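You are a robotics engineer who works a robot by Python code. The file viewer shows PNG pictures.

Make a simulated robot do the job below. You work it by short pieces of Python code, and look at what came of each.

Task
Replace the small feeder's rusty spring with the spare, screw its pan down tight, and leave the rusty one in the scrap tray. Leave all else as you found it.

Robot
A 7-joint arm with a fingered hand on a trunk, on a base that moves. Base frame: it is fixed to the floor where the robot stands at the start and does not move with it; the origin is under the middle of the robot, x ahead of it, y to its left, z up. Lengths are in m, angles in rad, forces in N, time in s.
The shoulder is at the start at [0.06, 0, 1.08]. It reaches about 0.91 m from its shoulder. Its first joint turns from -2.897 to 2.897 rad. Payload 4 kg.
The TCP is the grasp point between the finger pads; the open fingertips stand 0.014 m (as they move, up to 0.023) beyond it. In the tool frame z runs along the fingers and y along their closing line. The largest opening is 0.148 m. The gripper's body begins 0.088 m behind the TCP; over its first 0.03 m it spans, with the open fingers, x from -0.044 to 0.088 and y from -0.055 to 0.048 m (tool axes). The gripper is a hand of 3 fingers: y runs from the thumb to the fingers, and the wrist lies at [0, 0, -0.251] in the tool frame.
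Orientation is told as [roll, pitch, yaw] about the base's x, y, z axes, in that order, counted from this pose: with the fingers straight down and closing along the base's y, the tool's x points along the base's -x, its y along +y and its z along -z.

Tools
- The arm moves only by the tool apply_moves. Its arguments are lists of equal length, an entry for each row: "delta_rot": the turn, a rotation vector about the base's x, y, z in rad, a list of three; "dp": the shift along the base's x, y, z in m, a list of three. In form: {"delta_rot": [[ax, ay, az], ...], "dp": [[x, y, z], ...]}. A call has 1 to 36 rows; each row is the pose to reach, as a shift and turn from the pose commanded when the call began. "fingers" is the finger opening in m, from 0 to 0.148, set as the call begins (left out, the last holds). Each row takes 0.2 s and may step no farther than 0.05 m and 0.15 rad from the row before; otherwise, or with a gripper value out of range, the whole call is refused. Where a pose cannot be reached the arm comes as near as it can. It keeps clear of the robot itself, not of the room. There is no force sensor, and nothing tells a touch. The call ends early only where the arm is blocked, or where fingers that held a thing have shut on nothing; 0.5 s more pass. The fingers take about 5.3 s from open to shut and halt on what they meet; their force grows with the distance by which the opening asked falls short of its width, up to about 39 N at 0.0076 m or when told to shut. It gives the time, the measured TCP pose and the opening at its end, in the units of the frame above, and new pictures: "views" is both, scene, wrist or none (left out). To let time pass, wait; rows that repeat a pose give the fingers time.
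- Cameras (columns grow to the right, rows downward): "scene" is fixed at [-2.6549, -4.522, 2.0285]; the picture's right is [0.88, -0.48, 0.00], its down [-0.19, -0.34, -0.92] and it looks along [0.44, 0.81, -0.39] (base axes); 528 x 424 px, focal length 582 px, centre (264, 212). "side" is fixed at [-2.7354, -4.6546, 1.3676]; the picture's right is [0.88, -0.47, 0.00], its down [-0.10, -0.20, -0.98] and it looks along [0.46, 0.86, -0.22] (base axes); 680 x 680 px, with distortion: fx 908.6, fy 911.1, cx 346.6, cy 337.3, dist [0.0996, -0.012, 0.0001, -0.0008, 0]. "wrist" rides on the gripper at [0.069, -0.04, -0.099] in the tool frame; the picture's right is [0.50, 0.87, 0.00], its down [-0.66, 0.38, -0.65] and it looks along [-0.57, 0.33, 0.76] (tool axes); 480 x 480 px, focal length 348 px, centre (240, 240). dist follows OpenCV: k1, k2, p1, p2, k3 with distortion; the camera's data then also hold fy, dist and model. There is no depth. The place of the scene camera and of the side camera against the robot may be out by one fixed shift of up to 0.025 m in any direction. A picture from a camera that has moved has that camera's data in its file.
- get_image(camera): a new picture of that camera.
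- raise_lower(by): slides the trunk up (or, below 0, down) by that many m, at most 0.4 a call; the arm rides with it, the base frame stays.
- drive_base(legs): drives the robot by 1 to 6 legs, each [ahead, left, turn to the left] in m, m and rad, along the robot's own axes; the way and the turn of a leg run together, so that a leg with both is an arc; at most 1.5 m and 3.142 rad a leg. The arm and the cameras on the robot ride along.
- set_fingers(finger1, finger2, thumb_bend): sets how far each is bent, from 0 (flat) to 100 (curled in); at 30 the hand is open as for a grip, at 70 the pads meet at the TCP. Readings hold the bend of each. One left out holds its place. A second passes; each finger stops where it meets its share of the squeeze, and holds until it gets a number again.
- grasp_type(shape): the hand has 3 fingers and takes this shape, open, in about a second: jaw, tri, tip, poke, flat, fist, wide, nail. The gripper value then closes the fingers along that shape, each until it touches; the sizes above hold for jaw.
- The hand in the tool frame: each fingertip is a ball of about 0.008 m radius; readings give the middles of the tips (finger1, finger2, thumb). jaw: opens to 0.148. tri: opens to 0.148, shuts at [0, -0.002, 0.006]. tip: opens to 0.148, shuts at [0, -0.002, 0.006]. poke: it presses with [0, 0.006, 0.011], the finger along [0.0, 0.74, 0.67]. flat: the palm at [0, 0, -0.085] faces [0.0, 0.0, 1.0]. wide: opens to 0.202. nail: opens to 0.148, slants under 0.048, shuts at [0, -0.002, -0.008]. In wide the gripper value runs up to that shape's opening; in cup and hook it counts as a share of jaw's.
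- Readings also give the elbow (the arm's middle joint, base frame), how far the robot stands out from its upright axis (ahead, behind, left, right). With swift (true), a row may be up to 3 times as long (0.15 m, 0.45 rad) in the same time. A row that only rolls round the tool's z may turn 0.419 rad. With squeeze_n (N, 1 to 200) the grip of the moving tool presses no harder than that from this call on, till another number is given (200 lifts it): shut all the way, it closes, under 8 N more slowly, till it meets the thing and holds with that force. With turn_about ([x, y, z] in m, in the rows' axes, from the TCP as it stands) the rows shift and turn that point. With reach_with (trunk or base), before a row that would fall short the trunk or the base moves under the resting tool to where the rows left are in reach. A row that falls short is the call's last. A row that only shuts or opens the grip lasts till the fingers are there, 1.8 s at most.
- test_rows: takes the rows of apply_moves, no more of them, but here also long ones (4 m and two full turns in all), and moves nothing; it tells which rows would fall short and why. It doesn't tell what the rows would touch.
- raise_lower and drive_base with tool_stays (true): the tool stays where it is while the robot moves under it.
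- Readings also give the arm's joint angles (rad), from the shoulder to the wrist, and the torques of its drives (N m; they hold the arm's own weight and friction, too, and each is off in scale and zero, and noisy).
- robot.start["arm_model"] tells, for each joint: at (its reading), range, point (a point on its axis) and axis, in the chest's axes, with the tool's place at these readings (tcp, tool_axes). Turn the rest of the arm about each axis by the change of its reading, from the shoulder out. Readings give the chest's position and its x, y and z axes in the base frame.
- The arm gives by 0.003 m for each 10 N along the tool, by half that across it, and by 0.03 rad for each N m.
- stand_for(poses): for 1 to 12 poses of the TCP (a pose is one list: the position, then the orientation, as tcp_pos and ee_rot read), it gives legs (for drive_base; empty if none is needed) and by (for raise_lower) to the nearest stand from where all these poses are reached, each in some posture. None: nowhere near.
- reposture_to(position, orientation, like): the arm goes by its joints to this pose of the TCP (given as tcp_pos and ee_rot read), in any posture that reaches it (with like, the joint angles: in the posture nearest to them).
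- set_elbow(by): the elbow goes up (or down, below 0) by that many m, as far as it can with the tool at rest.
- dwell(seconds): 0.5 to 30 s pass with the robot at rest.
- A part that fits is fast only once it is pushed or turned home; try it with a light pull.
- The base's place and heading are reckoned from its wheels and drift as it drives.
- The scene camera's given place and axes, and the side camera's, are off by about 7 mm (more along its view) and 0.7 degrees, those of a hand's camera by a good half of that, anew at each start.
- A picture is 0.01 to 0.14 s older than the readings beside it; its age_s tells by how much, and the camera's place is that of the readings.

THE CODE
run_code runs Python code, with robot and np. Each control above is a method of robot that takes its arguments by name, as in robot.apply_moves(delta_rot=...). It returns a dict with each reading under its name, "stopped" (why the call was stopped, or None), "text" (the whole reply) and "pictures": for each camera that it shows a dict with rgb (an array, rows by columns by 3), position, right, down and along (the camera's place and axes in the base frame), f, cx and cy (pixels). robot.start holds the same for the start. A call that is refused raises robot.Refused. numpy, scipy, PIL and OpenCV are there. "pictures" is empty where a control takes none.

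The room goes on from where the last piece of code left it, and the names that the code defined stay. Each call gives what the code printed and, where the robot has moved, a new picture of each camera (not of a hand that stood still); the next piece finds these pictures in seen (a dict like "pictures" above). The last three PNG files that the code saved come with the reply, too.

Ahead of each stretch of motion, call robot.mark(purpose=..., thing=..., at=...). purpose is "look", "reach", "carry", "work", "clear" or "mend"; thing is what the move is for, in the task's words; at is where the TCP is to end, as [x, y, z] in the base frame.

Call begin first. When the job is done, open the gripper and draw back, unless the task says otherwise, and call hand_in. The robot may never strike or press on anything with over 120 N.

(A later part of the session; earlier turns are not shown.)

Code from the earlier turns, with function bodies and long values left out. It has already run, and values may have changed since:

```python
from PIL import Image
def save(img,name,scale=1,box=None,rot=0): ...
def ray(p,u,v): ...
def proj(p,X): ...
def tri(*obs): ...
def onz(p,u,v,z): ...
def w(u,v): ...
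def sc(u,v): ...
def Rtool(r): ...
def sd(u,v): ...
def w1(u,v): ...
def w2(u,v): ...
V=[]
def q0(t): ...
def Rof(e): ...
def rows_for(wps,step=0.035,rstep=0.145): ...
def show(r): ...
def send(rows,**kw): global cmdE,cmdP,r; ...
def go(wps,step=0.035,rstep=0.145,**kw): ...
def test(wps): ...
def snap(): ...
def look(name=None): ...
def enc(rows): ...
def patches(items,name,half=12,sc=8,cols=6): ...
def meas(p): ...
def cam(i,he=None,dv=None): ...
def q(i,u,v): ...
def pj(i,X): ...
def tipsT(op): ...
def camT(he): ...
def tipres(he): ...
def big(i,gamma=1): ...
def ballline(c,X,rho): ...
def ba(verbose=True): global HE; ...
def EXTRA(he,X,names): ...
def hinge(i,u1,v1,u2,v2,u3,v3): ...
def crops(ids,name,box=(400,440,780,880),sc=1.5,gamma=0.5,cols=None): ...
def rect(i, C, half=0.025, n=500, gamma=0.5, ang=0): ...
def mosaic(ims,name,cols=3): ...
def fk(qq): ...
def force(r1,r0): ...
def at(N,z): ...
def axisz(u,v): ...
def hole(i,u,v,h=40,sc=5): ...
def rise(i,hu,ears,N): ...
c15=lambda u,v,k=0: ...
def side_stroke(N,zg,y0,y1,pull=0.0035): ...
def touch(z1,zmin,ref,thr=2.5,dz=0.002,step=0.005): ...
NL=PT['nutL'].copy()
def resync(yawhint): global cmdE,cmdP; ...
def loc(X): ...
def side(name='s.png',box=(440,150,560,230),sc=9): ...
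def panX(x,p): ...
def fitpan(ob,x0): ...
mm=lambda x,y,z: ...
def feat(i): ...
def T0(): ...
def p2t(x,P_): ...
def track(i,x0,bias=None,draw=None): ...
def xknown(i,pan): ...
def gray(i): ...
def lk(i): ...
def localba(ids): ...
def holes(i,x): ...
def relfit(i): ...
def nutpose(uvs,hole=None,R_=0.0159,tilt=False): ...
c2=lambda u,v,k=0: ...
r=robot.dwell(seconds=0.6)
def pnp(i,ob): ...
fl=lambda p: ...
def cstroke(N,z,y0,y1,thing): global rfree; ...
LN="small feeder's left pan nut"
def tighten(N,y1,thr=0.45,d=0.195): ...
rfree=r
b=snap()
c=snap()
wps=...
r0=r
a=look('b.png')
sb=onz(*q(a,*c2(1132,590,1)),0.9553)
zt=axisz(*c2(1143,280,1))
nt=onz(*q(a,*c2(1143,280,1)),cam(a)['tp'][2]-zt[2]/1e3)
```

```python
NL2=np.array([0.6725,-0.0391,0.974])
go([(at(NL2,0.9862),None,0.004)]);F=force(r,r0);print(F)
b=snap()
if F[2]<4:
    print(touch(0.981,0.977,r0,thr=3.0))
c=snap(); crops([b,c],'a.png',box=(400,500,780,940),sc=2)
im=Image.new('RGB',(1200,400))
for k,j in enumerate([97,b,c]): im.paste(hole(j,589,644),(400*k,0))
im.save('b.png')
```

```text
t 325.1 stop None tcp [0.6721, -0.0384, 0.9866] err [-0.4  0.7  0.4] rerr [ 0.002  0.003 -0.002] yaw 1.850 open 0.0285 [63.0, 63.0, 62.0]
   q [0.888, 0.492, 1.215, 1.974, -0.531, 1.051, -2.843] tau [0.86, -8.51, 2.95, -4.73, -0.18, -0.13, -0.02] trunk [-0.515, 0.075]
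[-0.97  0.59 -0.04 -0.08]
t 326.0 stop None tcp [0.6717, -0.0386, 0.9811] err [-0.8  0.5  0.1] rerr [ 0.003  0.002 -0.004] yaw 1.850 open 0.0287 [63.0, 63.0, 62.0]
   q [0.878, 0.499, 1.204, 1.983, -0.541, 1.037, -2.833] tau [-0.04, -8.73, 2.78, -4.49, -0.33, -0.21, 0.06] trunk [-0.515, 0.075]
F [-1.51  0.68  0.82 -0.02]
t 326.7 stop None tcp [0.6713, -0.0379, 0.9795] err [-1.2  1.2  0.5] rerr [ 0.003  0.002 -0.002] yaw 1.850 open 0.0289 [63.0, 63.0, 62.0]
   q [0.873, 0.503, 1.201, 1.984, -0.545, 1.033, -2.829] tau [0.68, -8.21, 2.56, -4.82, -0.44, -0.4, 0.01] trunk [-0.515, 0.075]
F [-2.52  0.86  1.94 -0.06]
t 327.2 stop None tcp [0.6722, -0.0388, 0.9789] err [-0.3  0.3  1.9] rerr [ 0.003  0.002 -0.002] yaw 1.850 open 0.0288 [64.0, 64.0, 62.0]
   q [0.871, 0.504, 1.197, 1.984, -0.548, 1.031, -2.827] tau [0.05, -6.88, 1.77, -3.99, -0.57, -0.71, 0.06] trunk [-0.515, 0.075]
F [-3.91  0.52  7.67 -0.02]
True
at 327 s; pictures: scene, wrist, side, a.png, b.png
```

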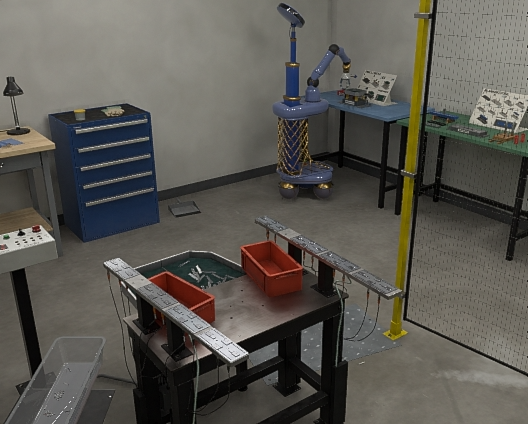

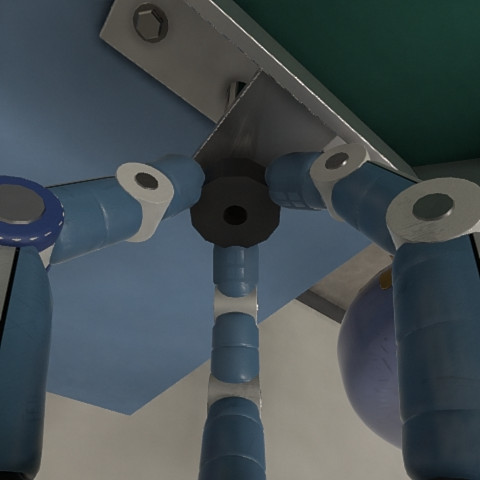

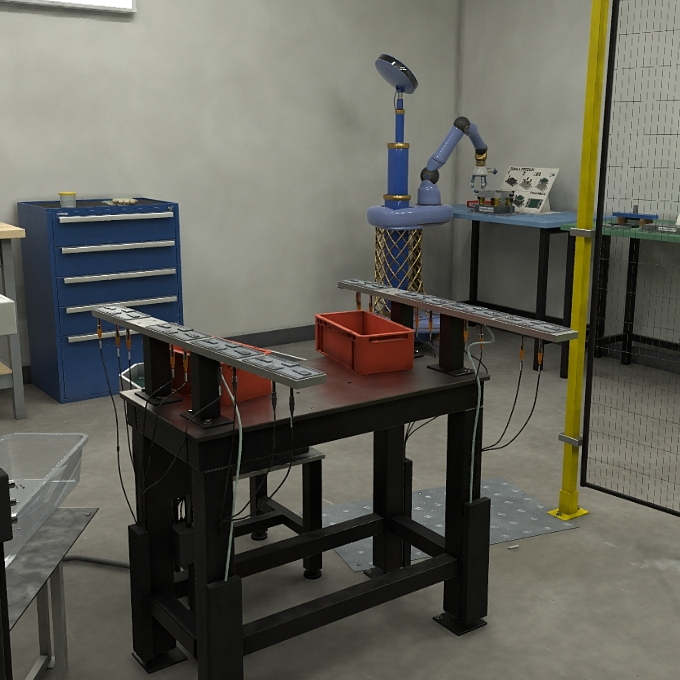

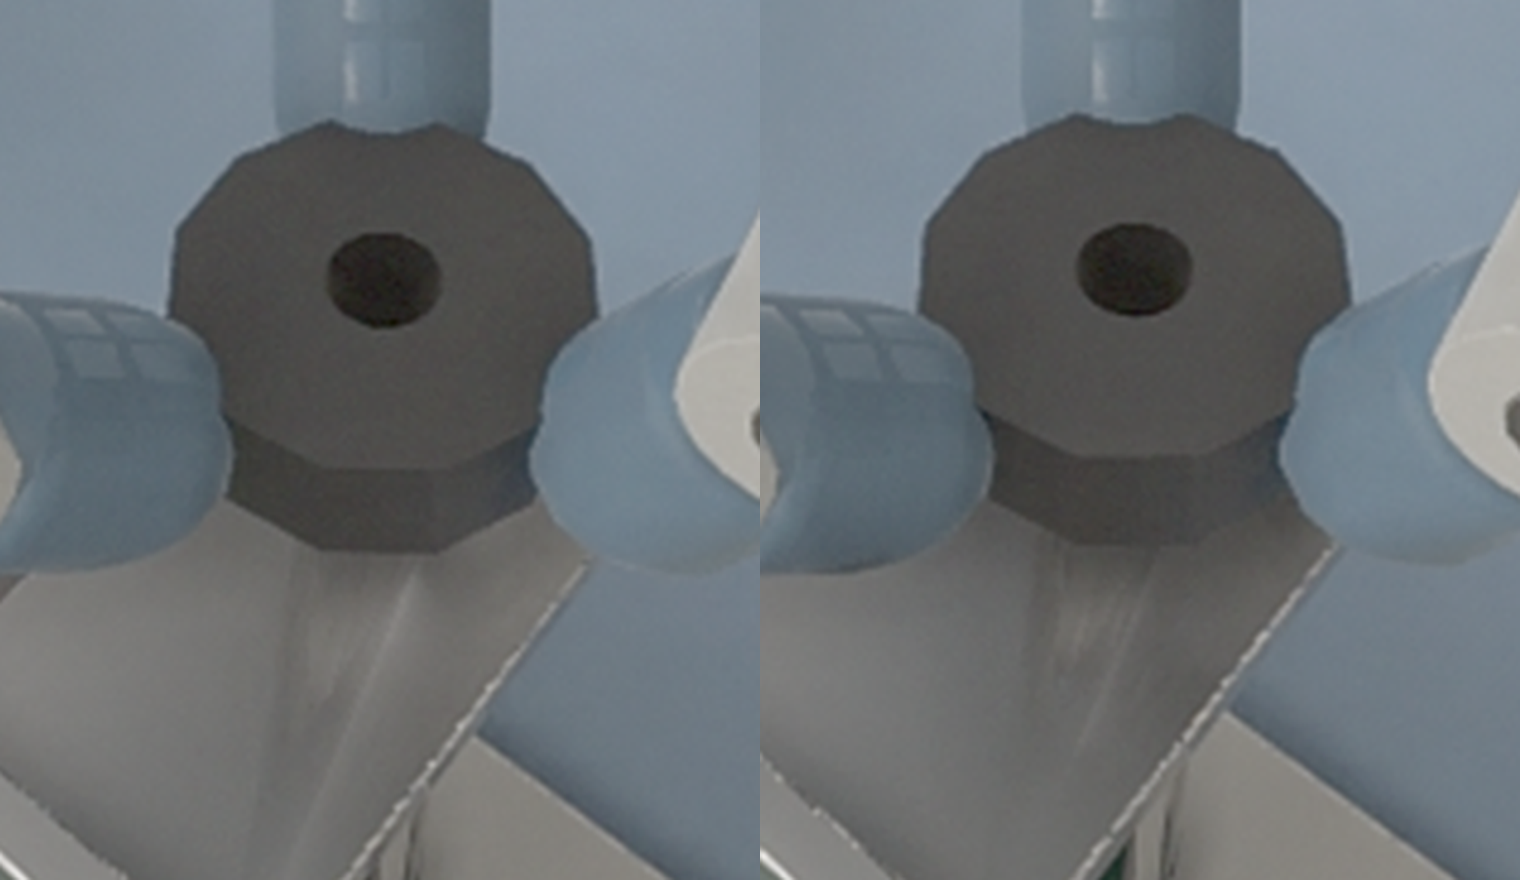

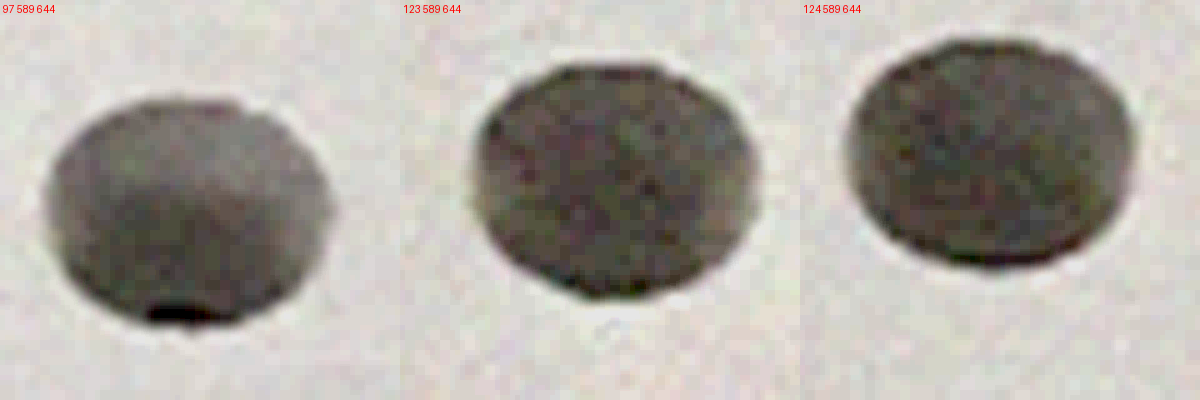

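```python
robot.mark(purpose='work',thing=LN,at=fl(at(NL2,0.977)))
go([(None,0.65)],rstep=0.3)
print(force(r,r0),r['fingertips'])
b=snap(); crops([c,b],'a.png',box=(400,500,780,940),sc=2)
im=Image.new('RGB',(1200,400))
for k,j in enumerate([97,c,b]): im.paste(hole(j,589,644),(400*k,0))
im.save('b.png')
```

```text
t 328.5 stop None tcp [0.6724, -0.0391, 0.9786] err [-0.1  0.   1.6] rerr [ 0.002 -0.003  0.001] yaw 0.650 open 0.0294 [63.0, 64.0, 62.0]
   q [0.677, 0.356, 0.906, 1.99, -0.342, 0.949, -1.817] tau [0.24, -7.54, 0.58, -4.21, -0.41, -0.65, 0.07] trunk [-0.515, 0.075]
[-3.45  1.58  6.1   0.02] [[0.0184, 0.0101, 0.0048], [-0.0175, 0.011, 0.0052], [-0.0001, -0.0197, 0.0047]]
at 328 s; pictures: scene, wrist, side, a.png, b.png
```

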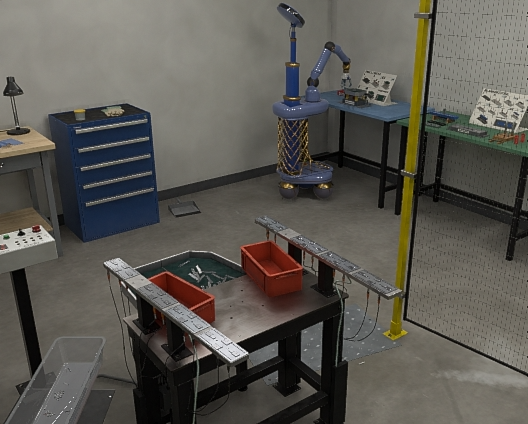

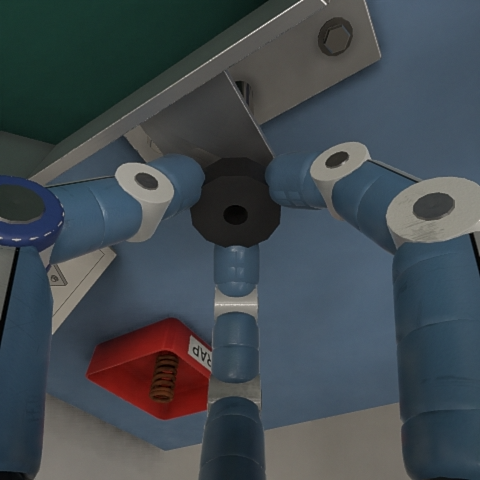

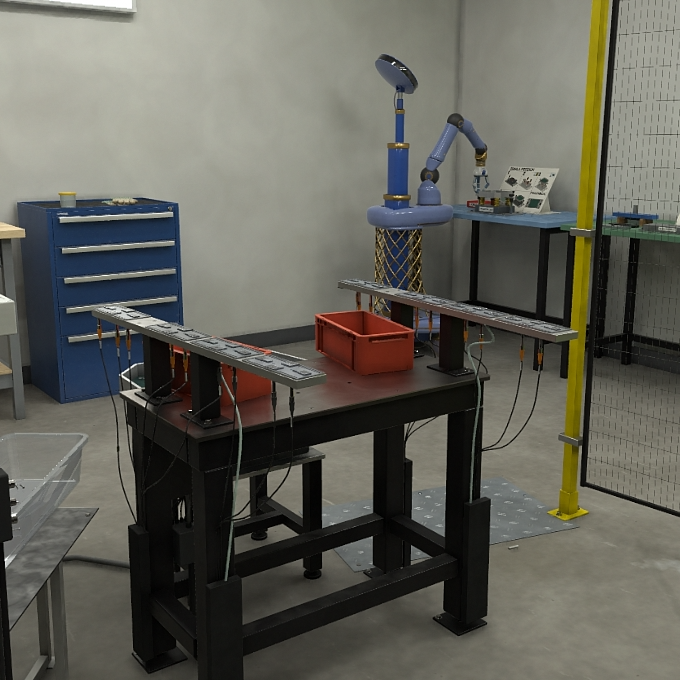

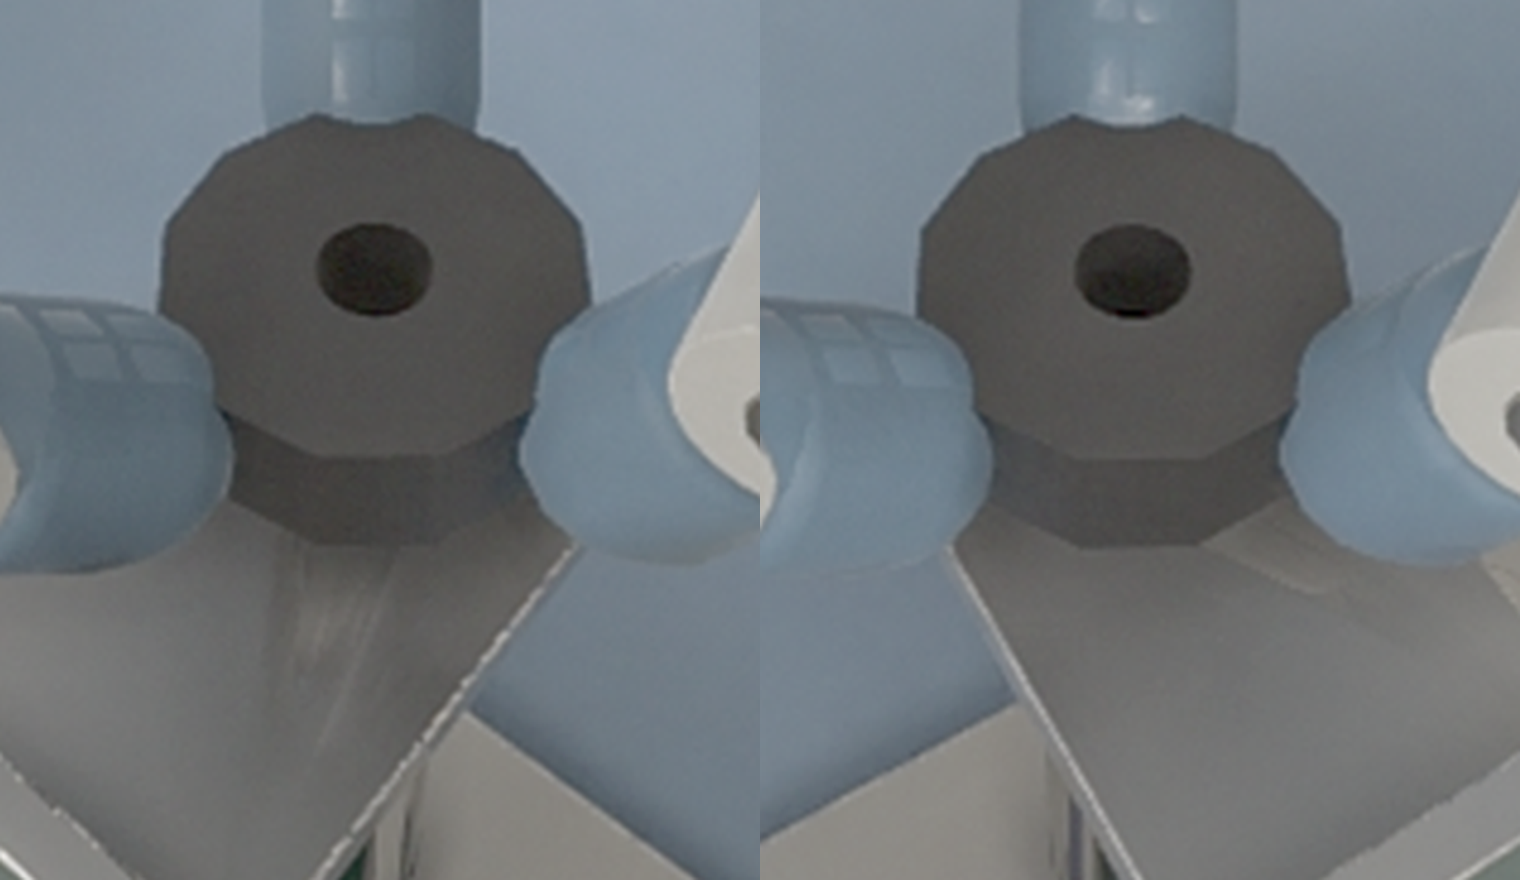

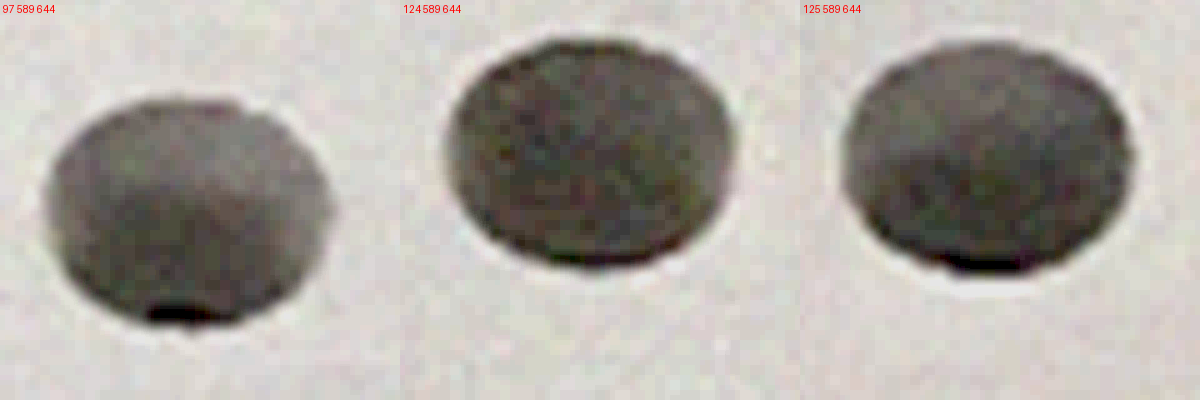

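```python
robot.mark(purpose='work',thing=LN,at=fl(at(NL,0.9845)))
go([(at(NL2,0.980),None,0.001),(at(NL,0.9955),None,0.004)],fingers=0.034)
rfree=r
go([(None,1.85)],rstep=0.2,fingers=0.025)
print(r['fingertips']); r0=r
a=snap()
assert min(np.hypot(*f[:2]) for f in r['fingertips'])>0.0175
go([(at(NL,0.9845),None,0.004)])
print(force(r,r0),r['fingertips'])
b=snap()
go([(None,-4.43)],rstep=0.38)
print(force(r,rfree),r['fingertips'])
c=snap(); crops([b,c],'a.png',box=(400,500,780,940),sc=2)
def holes(ids,u=587,v=668):
    im=Image.new('RGB',(400*len(ids),400))
    for k,j in enumerate(ids): im.paste(hole(j,u,v),(400*k,0))
    im.save('b.png')
holes([100,101,b,c])
```

```text
t 330.3 stop None tcp [0.6728, -0.039, 0.9946] err [ 0.6 -0.3 -0.9] rerr [ 0.002 -0.003 -0.001] yaw 0.650 open 0.0333 [61.0, 61.0, 61.0]
   q [0.698, 0.323, 0.925, 1.967, -0.304, 0.991, -1.845] tau [0.34, -8.36, 1.96, -4.52, 0.1, 0.05, -0.01] trunk [-0.515, 0.075]
t 331.8 stop None tcp [0.6726, -0.0388, 0.9959] err [ 0.4 -0.1  0.4] rerr [0.004 0.002 0.001] yaw 1.850 open 0.0249 [64.0, 64.0, 63.0]
   q [0.902, 0.478, 1.234, 1.96, -0.511, 1.073, -2.861] tau [-0.08, -7.78, 3.11, -4.66, 0.08, -0.06, 0.03] trunk [-0.515, 0.075]
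[[0.0171, 0.0091, 0.0055], [-0.0167, 0.0104, 0.0059], [0.0002, -0.0195, 0.0055]]
t 332.9 stop None tcp [0.6721, -0.0389, 0.9876] err [-0.1 -0.2  3.1] rerr [ 0.005  0.    -0.004] yaw 1.850 open 0.0266 [64.0, 64.0, 63.0]
   q [0.885, 0.49, 1.215, 1.97, -0.529, 1.054, -2.843] tau [-0.14, -6.56, 1.9, -2.42, 0.01, -0.2, 0.03] trunk [-0.515, 0.075]
[-0.49 -0.06  8.05 -0.  ] [[0.0176, 0.0103, 0.0046], [-0.0178, 0.0098, 0.0049], [0.0002, -0.0195, 0.0055]]
t 336.8 stop None tcp [0.6726, -0.0393, 0.9835] err [ 0.4 -0.6 -1. ] rerr [ 0.005 -0.001 -0.   ] yaw -4.430 open 0.0271 [63.0, 63.0, 63.0]
   q [-0.052, 0.232, 0.04, 1.977, -0.003, 0.932, 2.958] tau [-0.6, -10.0, 0.78, -5.01, 0.34, 0.23, 0.02] trunk [-0.515, 0.075]
[ 0.86 -0.4  -3.76  0.05] [[0.0178, 0.0105, 0.0053], [-0.0177, 0.0111, 0.0057], [-0.0001, -0.0208, 0.0044]]
at 337 s; pictures: scene, wrist, side, a.png, b.png
```

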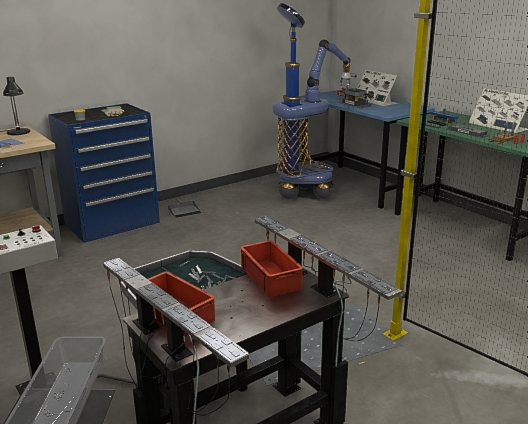

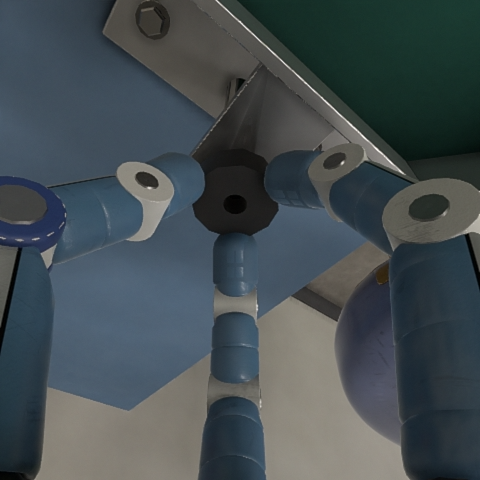

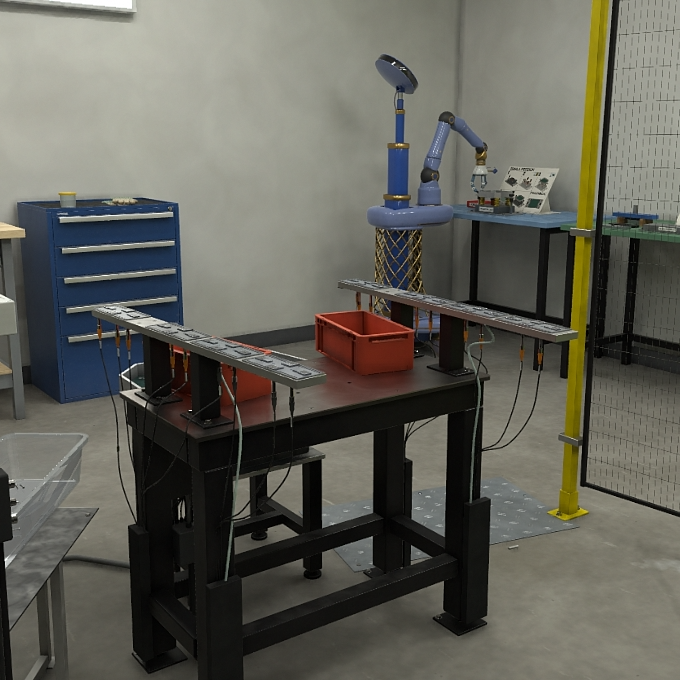

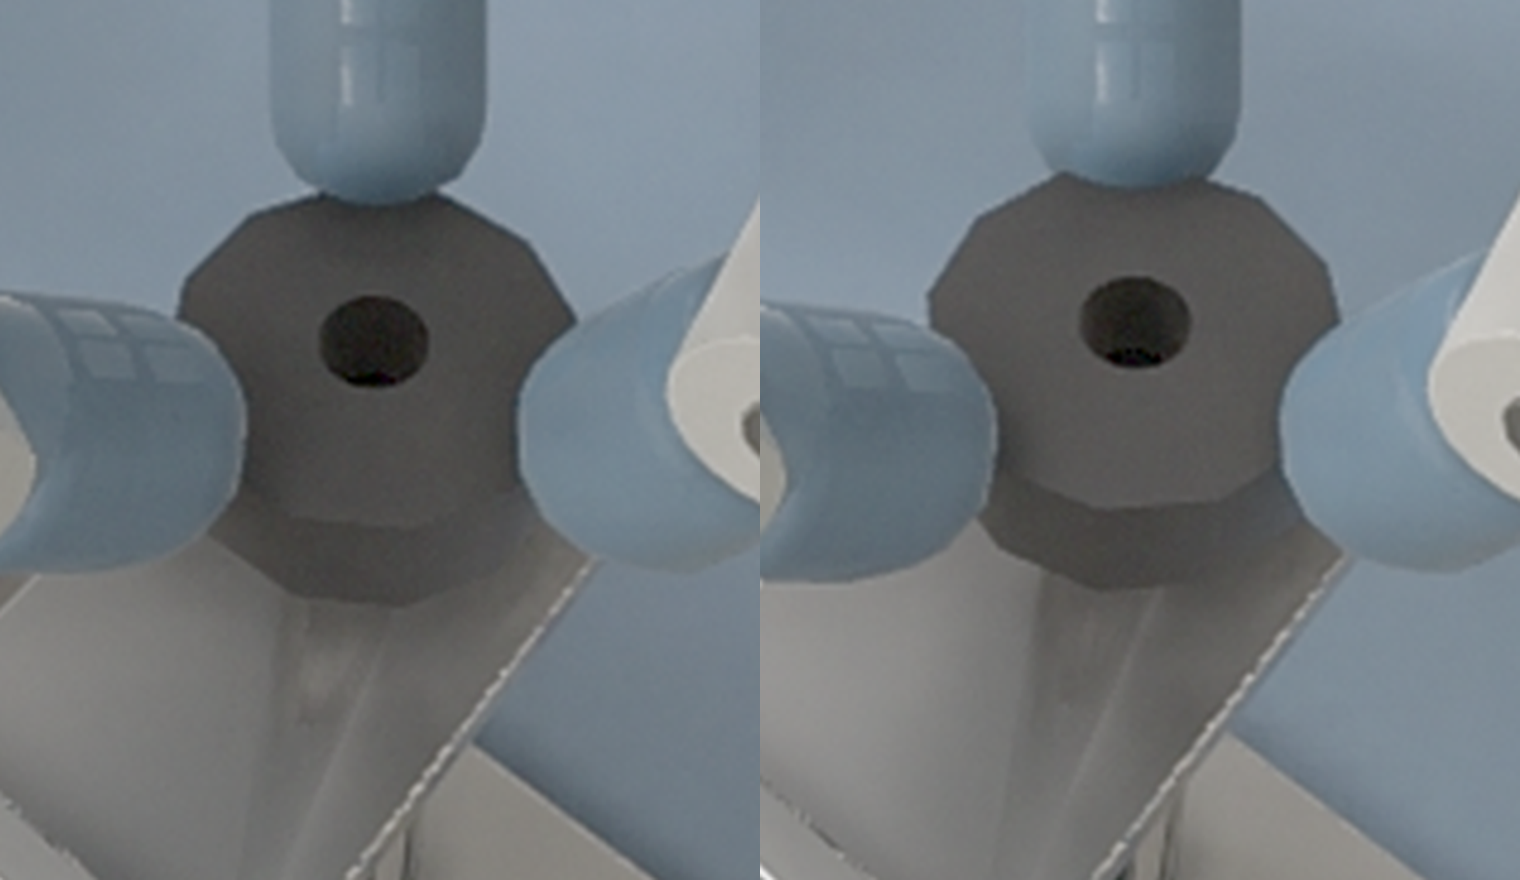

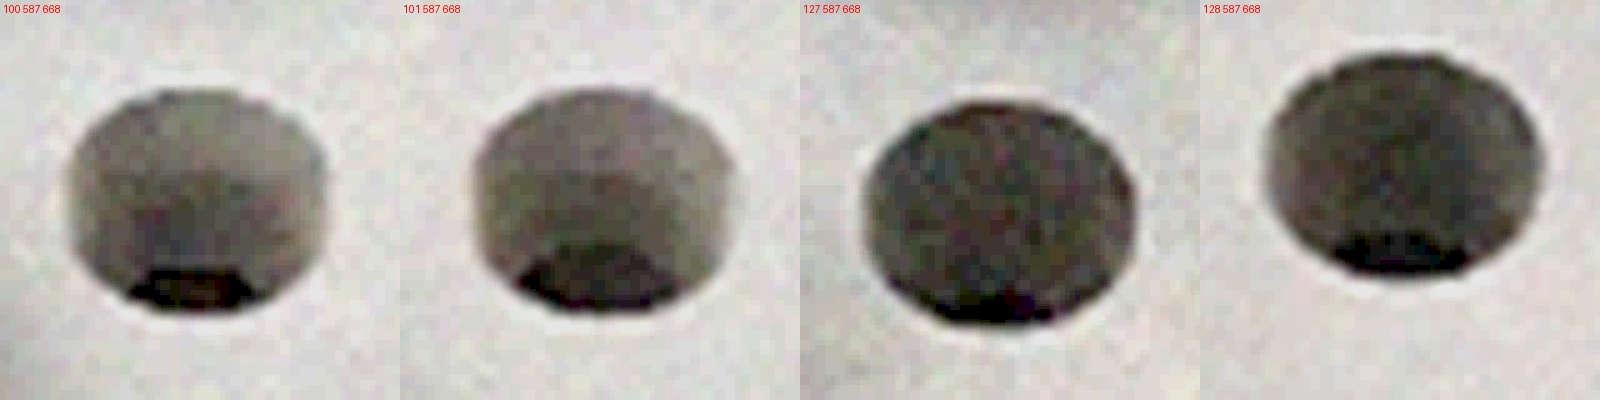

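```python
def cstroke(N,z,y0,y1,thing,op=0.031):
    global rfree
    robot.mark(purpose='work',thing=thing,at=fl(at(N,z)))
    go([(at(N,z+0.0108),None,0.004)],fingers=op)
    rfree=r
    i0=snap()
    rows=rows_for([(None,y0)],rstep=0.412)
    p=rows[-1][0];e=rows[-1][1]
    rows+=[(np.array(at(N,p[2]+(z-p[2])*k/3)),e.copy()) for k in (1,2,3)]
    send(rows,fingers=0.025)
    i1=snap()
    go([(None,y1)],rstep=0.38)
    print('F',force(r,rfree),r['fingertips'])
    return i0,i1,snap()
ids=cstroke(NL,0.9836,1.85,-4.43,LN)
crops(ids[1:],'a.png',box=(400,500,780,940),sc=2); holes([100,101,ids[1],ids[2]])
```

```text
t 337.7 stop None tcp [0.6727, -0.0378, 0.994] err [ 0.5  0.9 -0.4] rerr [ 0.006  0.001 -0.   ] yaw -4.430 open 0.0304 [62.0, 62.0, 61.0]
   q [-0.054, 0.218, 0.04, 1.96, -0.003, 0.963, 2.96] tau [-0.15, -9.56, -0.15, -5.11, 0.06, 0.01, 0.03] trunk [-0.515, 0.075]
t 342.0 stop None tcp [0.672, -0.0376, 0.986] err [-0.2  1.1  2.4] rerr [-0.003  0.002 -0.   ] yaw 1.850 open 0.0266 [63.0, 64.0, 63.0]
   q [0.892, 0.504, 1.232, 1.974, -0.55, 1.059, -2.826] tau [0.3, -6.9, 2.46, -2.58, 0.13, -0.2, -0.01] trunk [-0.515, 0.075]
t 345.9 stop None tcp [0.6723, -0.0384, 0.984] err [0.1 0.3 0.4] rerr [0.002 0.002 0.001] yaw -4.430 open 0.0266 [63.0, 63.0, 63.0]
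   q [-0.049, 0.234, 0.045, 1.976, -0.01, 0.934, 2.965] tau [-0.41, -8.01, -0.41, -3.83, 0.03, -0.15, 0.06] trunk [-0.515, 0.075]
F [-0.56  0.1   4.6   0.03] [[0.0186, 0.0099, 0.0065], [-0.018, 0.0111, 0.0062], [0.0014, -0.0199, 0.005]]
at 346 s; pictures: scene, wrist, side, a.png, b.png
```

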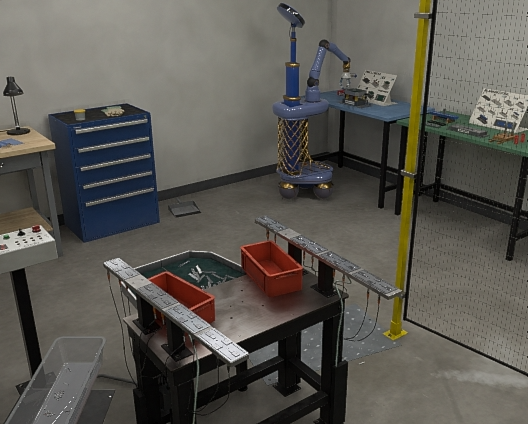

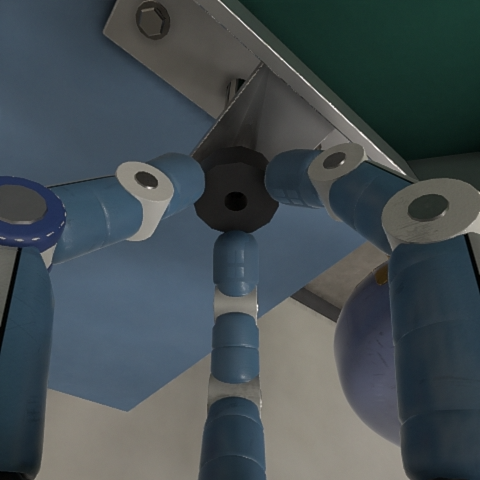

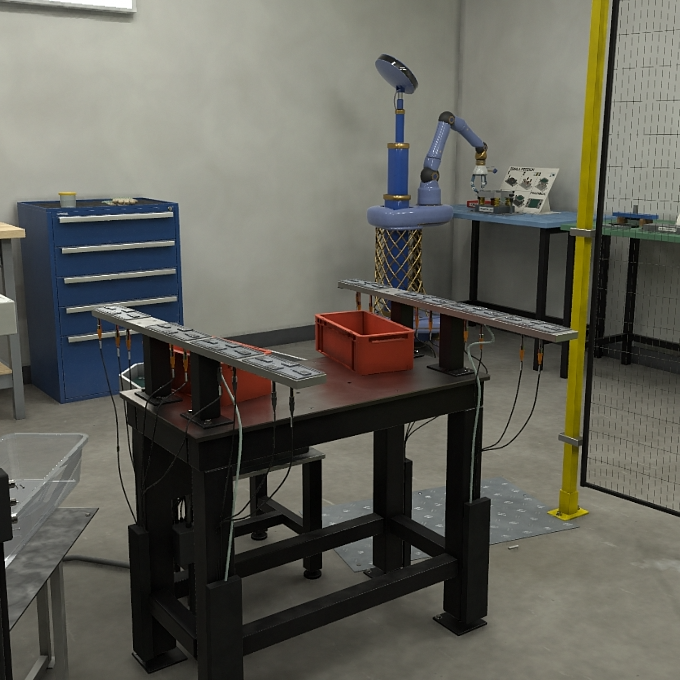

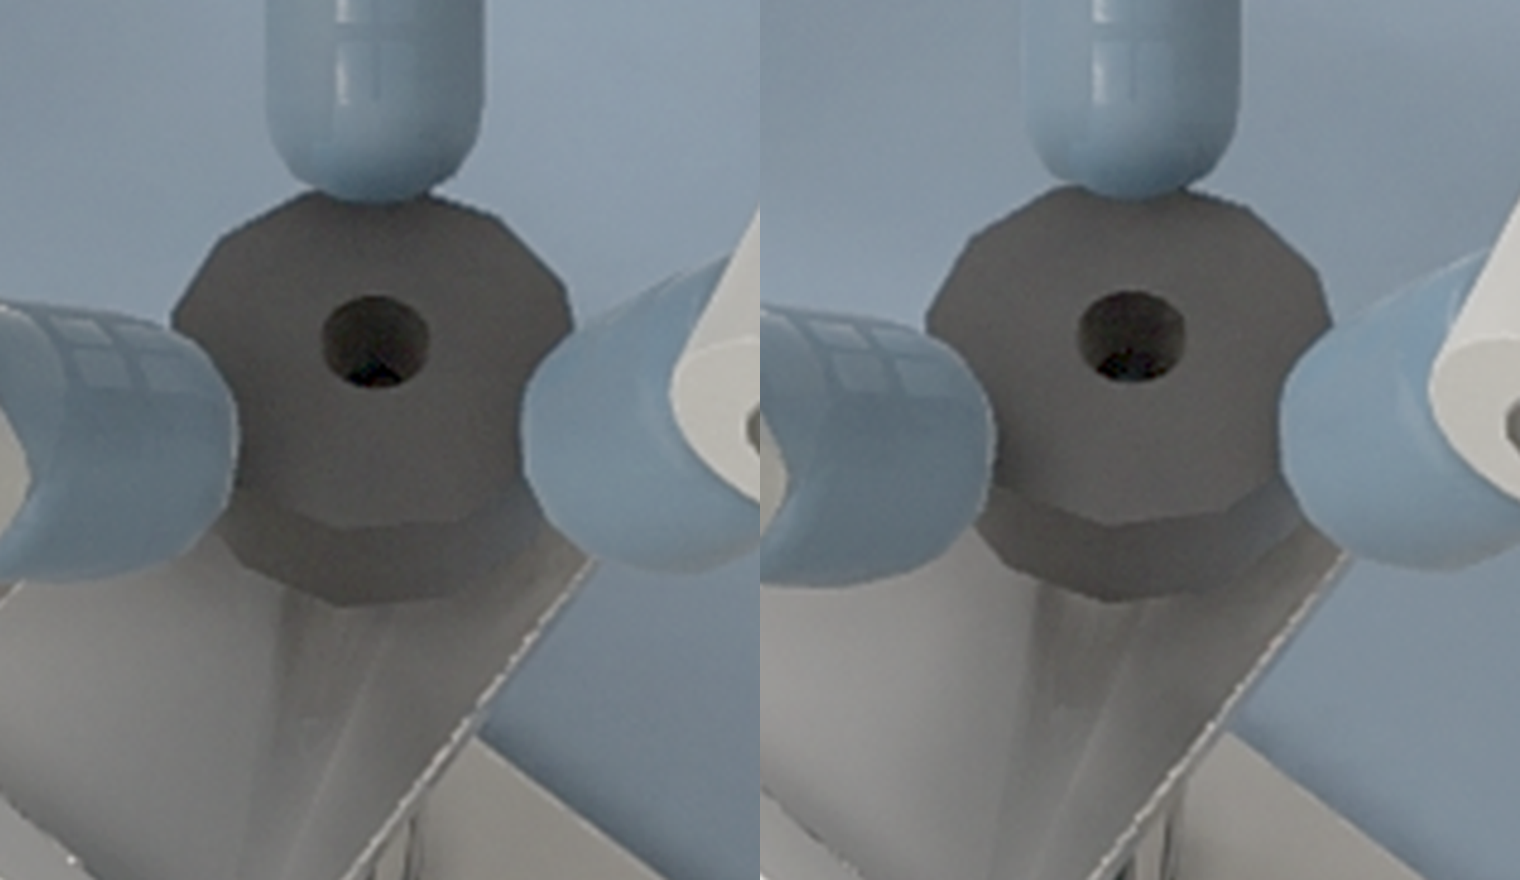

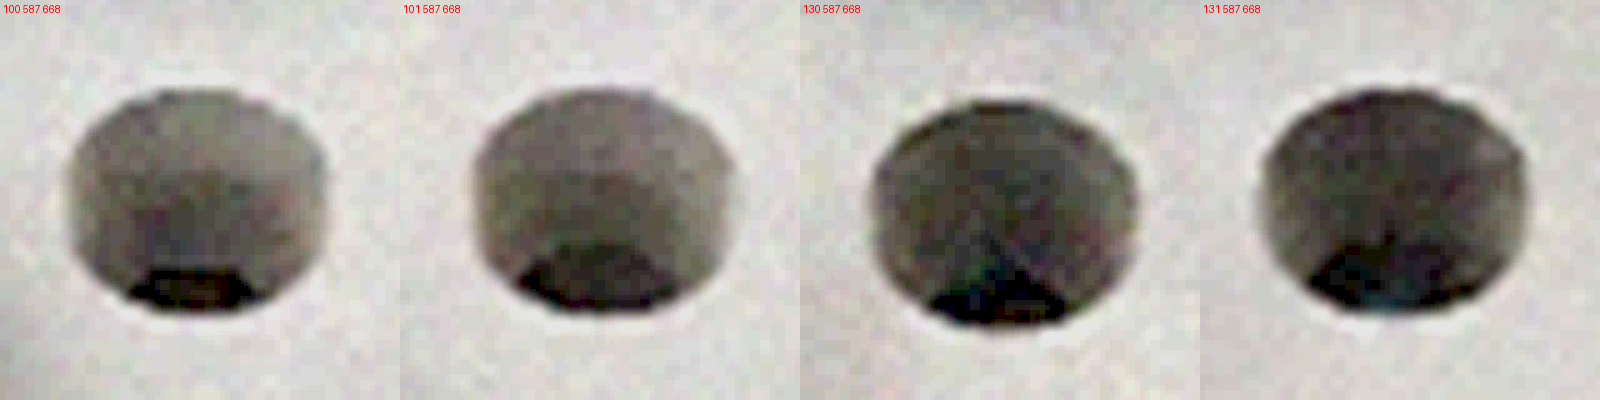

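```python
ids0=cstroke(NL,0.9823,1.85,-4.43,LN,op=0.030)
ids=cstroke(NL,0.9811,1.85,-4.43,LN,op=0.030)
crops(ids[1:],'a.png',box=(400,500,780,940),sc=2); holes([ids0[2],ids[2],109,110])
```

```text
t 347.0 stop None tcp [0.6737, -0.0383, 0.9929] err [ 1.5  0.4 -0.2] rerr [ 0.003 -0.    -0.003] yaw -4.430 open 0.0296 [62.0, 62.0, 62.0]
   q [-0.051, 0.222, 0.042, 1.962, -0.007, 0.958, 2.962] tau [0.0, -9.56, -0.16, -4.97, 0.05, -0.05, 0.03] trunk [-0.515, 0.075]
t 351.3 stop None tcp [0.6726, -0.0388, 0.9845] err [ 0.4 -0.1  2.2] rerr [-0.     0.001  0.002] yaw 1.850 open 0.0269 [63.0, 64.0, 62.0]
   q [0.897, 0.511, 1.239, 1.977, -0.56, 1.058, -2.822] tau [-0.26, -6.22, 2.03, -2.28, 0.05, -0.14, 0.02] trunk [-0.515, 0.075]
t 355.2 stop None tcp [0.6724, -0.0402, 0.9834] err [ 0.2 -1.5  1.1] rerr [ 0.003 -0.002  0.003] yaw -4.430 open 0.0246 [63.0, 63.0, 63.0]
   q [-0.047, 0.23, 0.044, 1.983, -0.009, 0.925, 2.96] tau [0.35, -7.92, -1.13, -3.65, -0.29, 0.33, 0.04] trunk [-0.515, 0.075]
F [1.25 1.85 3.34 0.01] [[0.0177, 0.0101, 0.0061], [-0.0181, 0.0104, 0.006], [-0.0002, -0.021, 0.0058]]
t 356.1 stop None tcp [0.6714, -0.0402, 0.992] err [-0.8 -1.5  0.1] rerr [ 0.006 -0.005 -0.   ] yaw -4.430 open 0.0291 [62.0, 63.0, 62.0]
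   q [-0.051, 0.218, 0.042, 1.972, -0.007, 0.949, 2.96] tau [-0.06, -9.29, -0.23, -5.17, 0.06, -0.08, 0.04] trunk [-0.515, 0.075]
t 360.4 stop None tcp [0.6729, -0.0396, 0.9855] err [ 0.7 -0.9  4.4] rerr [ 0.003 -0.002 -0.   ] yaw 1.850 open 0.0259 [64.0, 63.0, 63.0]
   q [0.874, 0.485, 1.201, 1.977, -0.529, 1.038, -2.847] tau [-0.18, -6.13, 1.94, -1.97, 0.12, -0.29, 0.0] trunk [-0.515, 0.075]
t 364.3 stop None tcp [0.6729, -0.0389, 0.9826] err [ 0.7 -0.2  1.5] rerr [-0.002  0.003 -0.001] yaw -4.430 open 0.0257 [62.0, 63.0, 63.0]
   q [-0.072, 0.239, 0.023, 1.977, -0.007, 0.929, 2.964] tau [0.77, -10.36, -0.25, -4.55, 0.08, -0.17, 0.1] trunk [-0.515, 0.075]
F [-0.07  0.3  -0.68  0.07] [[0.0194, 0.0105, 0.0062], [-0.0189, 0.0111, 0.0058], [0.0004, -0.0207, 0.0063]]
at 364 s; pictures: scene, wrist, side, a.png, b.png
```

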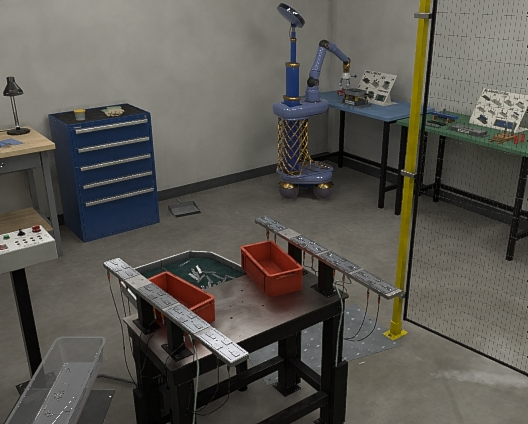

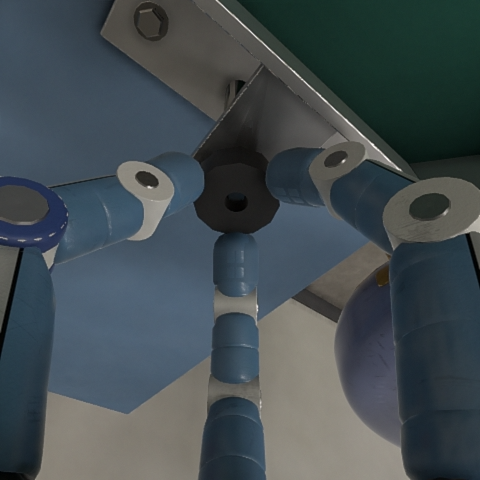

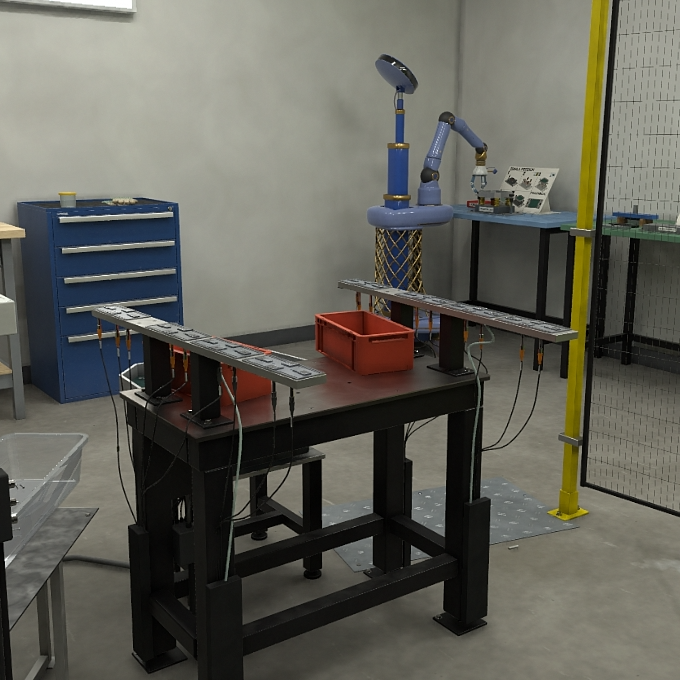

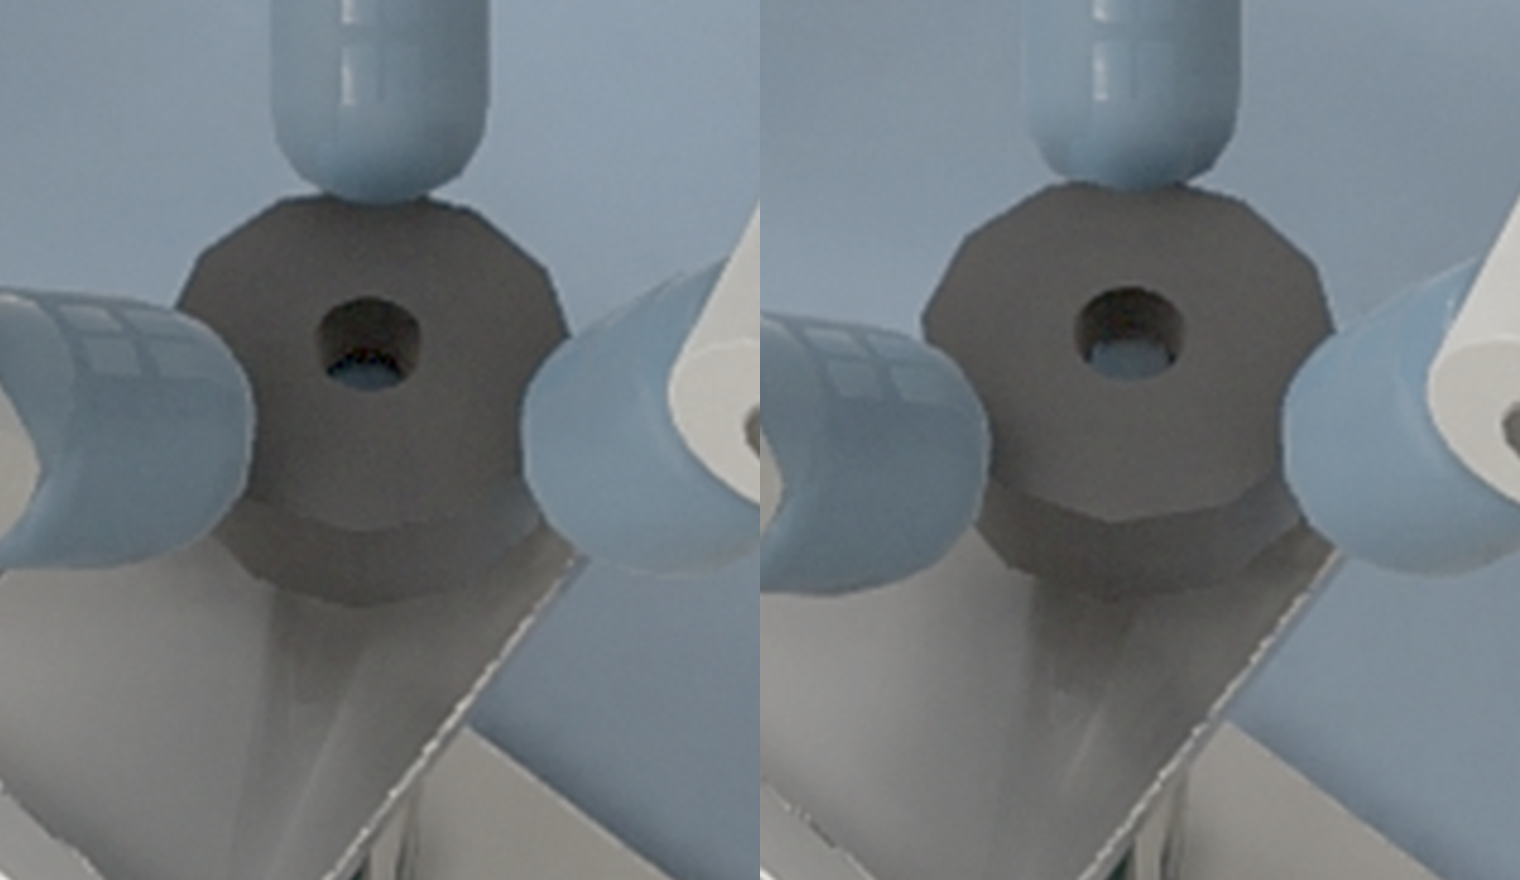

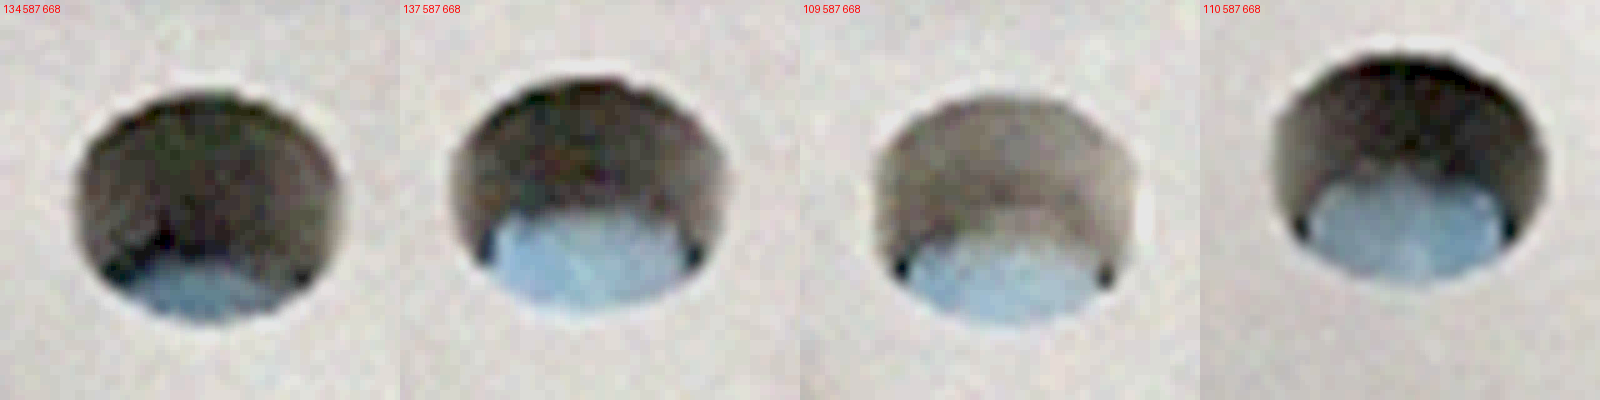

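```python
ids=cstroke(NL,0.9798,1.85,-0.5,LN,op=0.030)
crops(ids[1:],'a.png',box=(400,500,780,940),sc=2); holes([ids[1],ids[2],110,111])
def rects(ids,N,name='c.png',n=400):
    im=Image.new('RGB',(n*len(ids),n))
    for k,j in enumerate(ids): im.paste(rect(j,N,n=n),(n*k,0))
    im.save(name)
orig=[j for j in range(2,60) if np.linalg.norm(V[j]['cmd'][0][:2]-NL[:2])<0.003][:5];print(orig,[(V[j]['cmd'][0][2],V[j]['cmd'][1][2]) for j in orig])
rects(orig[1:3]+list(ids[1:]),NL)
```

```text
t 365.4 stop None tcp [0.6725, -0.0393, 0.992] err [ 0.3 -0.6  1.4] rerr [ 0.001  0.001 -0.002] yaw -4.430 open 0.0302 [63.0, 62.0, 62.0]
   q [-0.07, 0.223, 0.023, 1.967, -0.003, 0.953, 2.96] tau [0.12, -9.32, -0.19, -5.15, 0.05, -0.07, 0.01] trunk [-0.515, 0.075]
t 369.7 stop None tcp [0.6721, -0.0374, 0.9831] err [-0.1  1.3  3.3] rerr [ 0.    -0.001 -0.001] yaw 1.850 open 0.0257 [63.0, 64.0, 63.0]
   q [0.878, 0.499, 1.211, 1.977, -0.548, 1.045, -2.831] tau [-0.18, -5.81, 1.82, -2.44, 0.02, -0.19, 0.01] trunk [-0.515, 0.075]
t 371.6 stop None tcp [0.6728, -0.0392, 0.9798] err [ 0.6 -0.5  0. ] rerr [-0.    -0.001 -0.001] yaw -0.500 open 0.027 [63.0, 63.0, 63.0]
   q [0.476, 0.291, 0.656, 1.983, -0.218, 0.937, -0.775] tau [0.07, -9.29, 1.67, -4.79, 0.35, -0.14, 0.07] trunk [-0.515, 0.075]
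F [ 0.31 -1.85 -0.1   0.04] [[0.0188, 0.011, 0.0059], [-0.0182, 0.0116, 0.0053], [-0.0004, -0.0217, 0.0056]]
[27, 28, 29, 30, 31] [(np.float64(1.04), np.float64(-2.3)), (np.float64(1.002), np.float64(-3.38)), (np.float64(0.9765), np.float64(-3.38)), (np.float64(0.9765), np.float64(-2.6)), (np.float64(0.98), np.float64(1.850000000000001))]
at 372 s; pictures: scene, wrist, side, a.png, b.png, c.png
```

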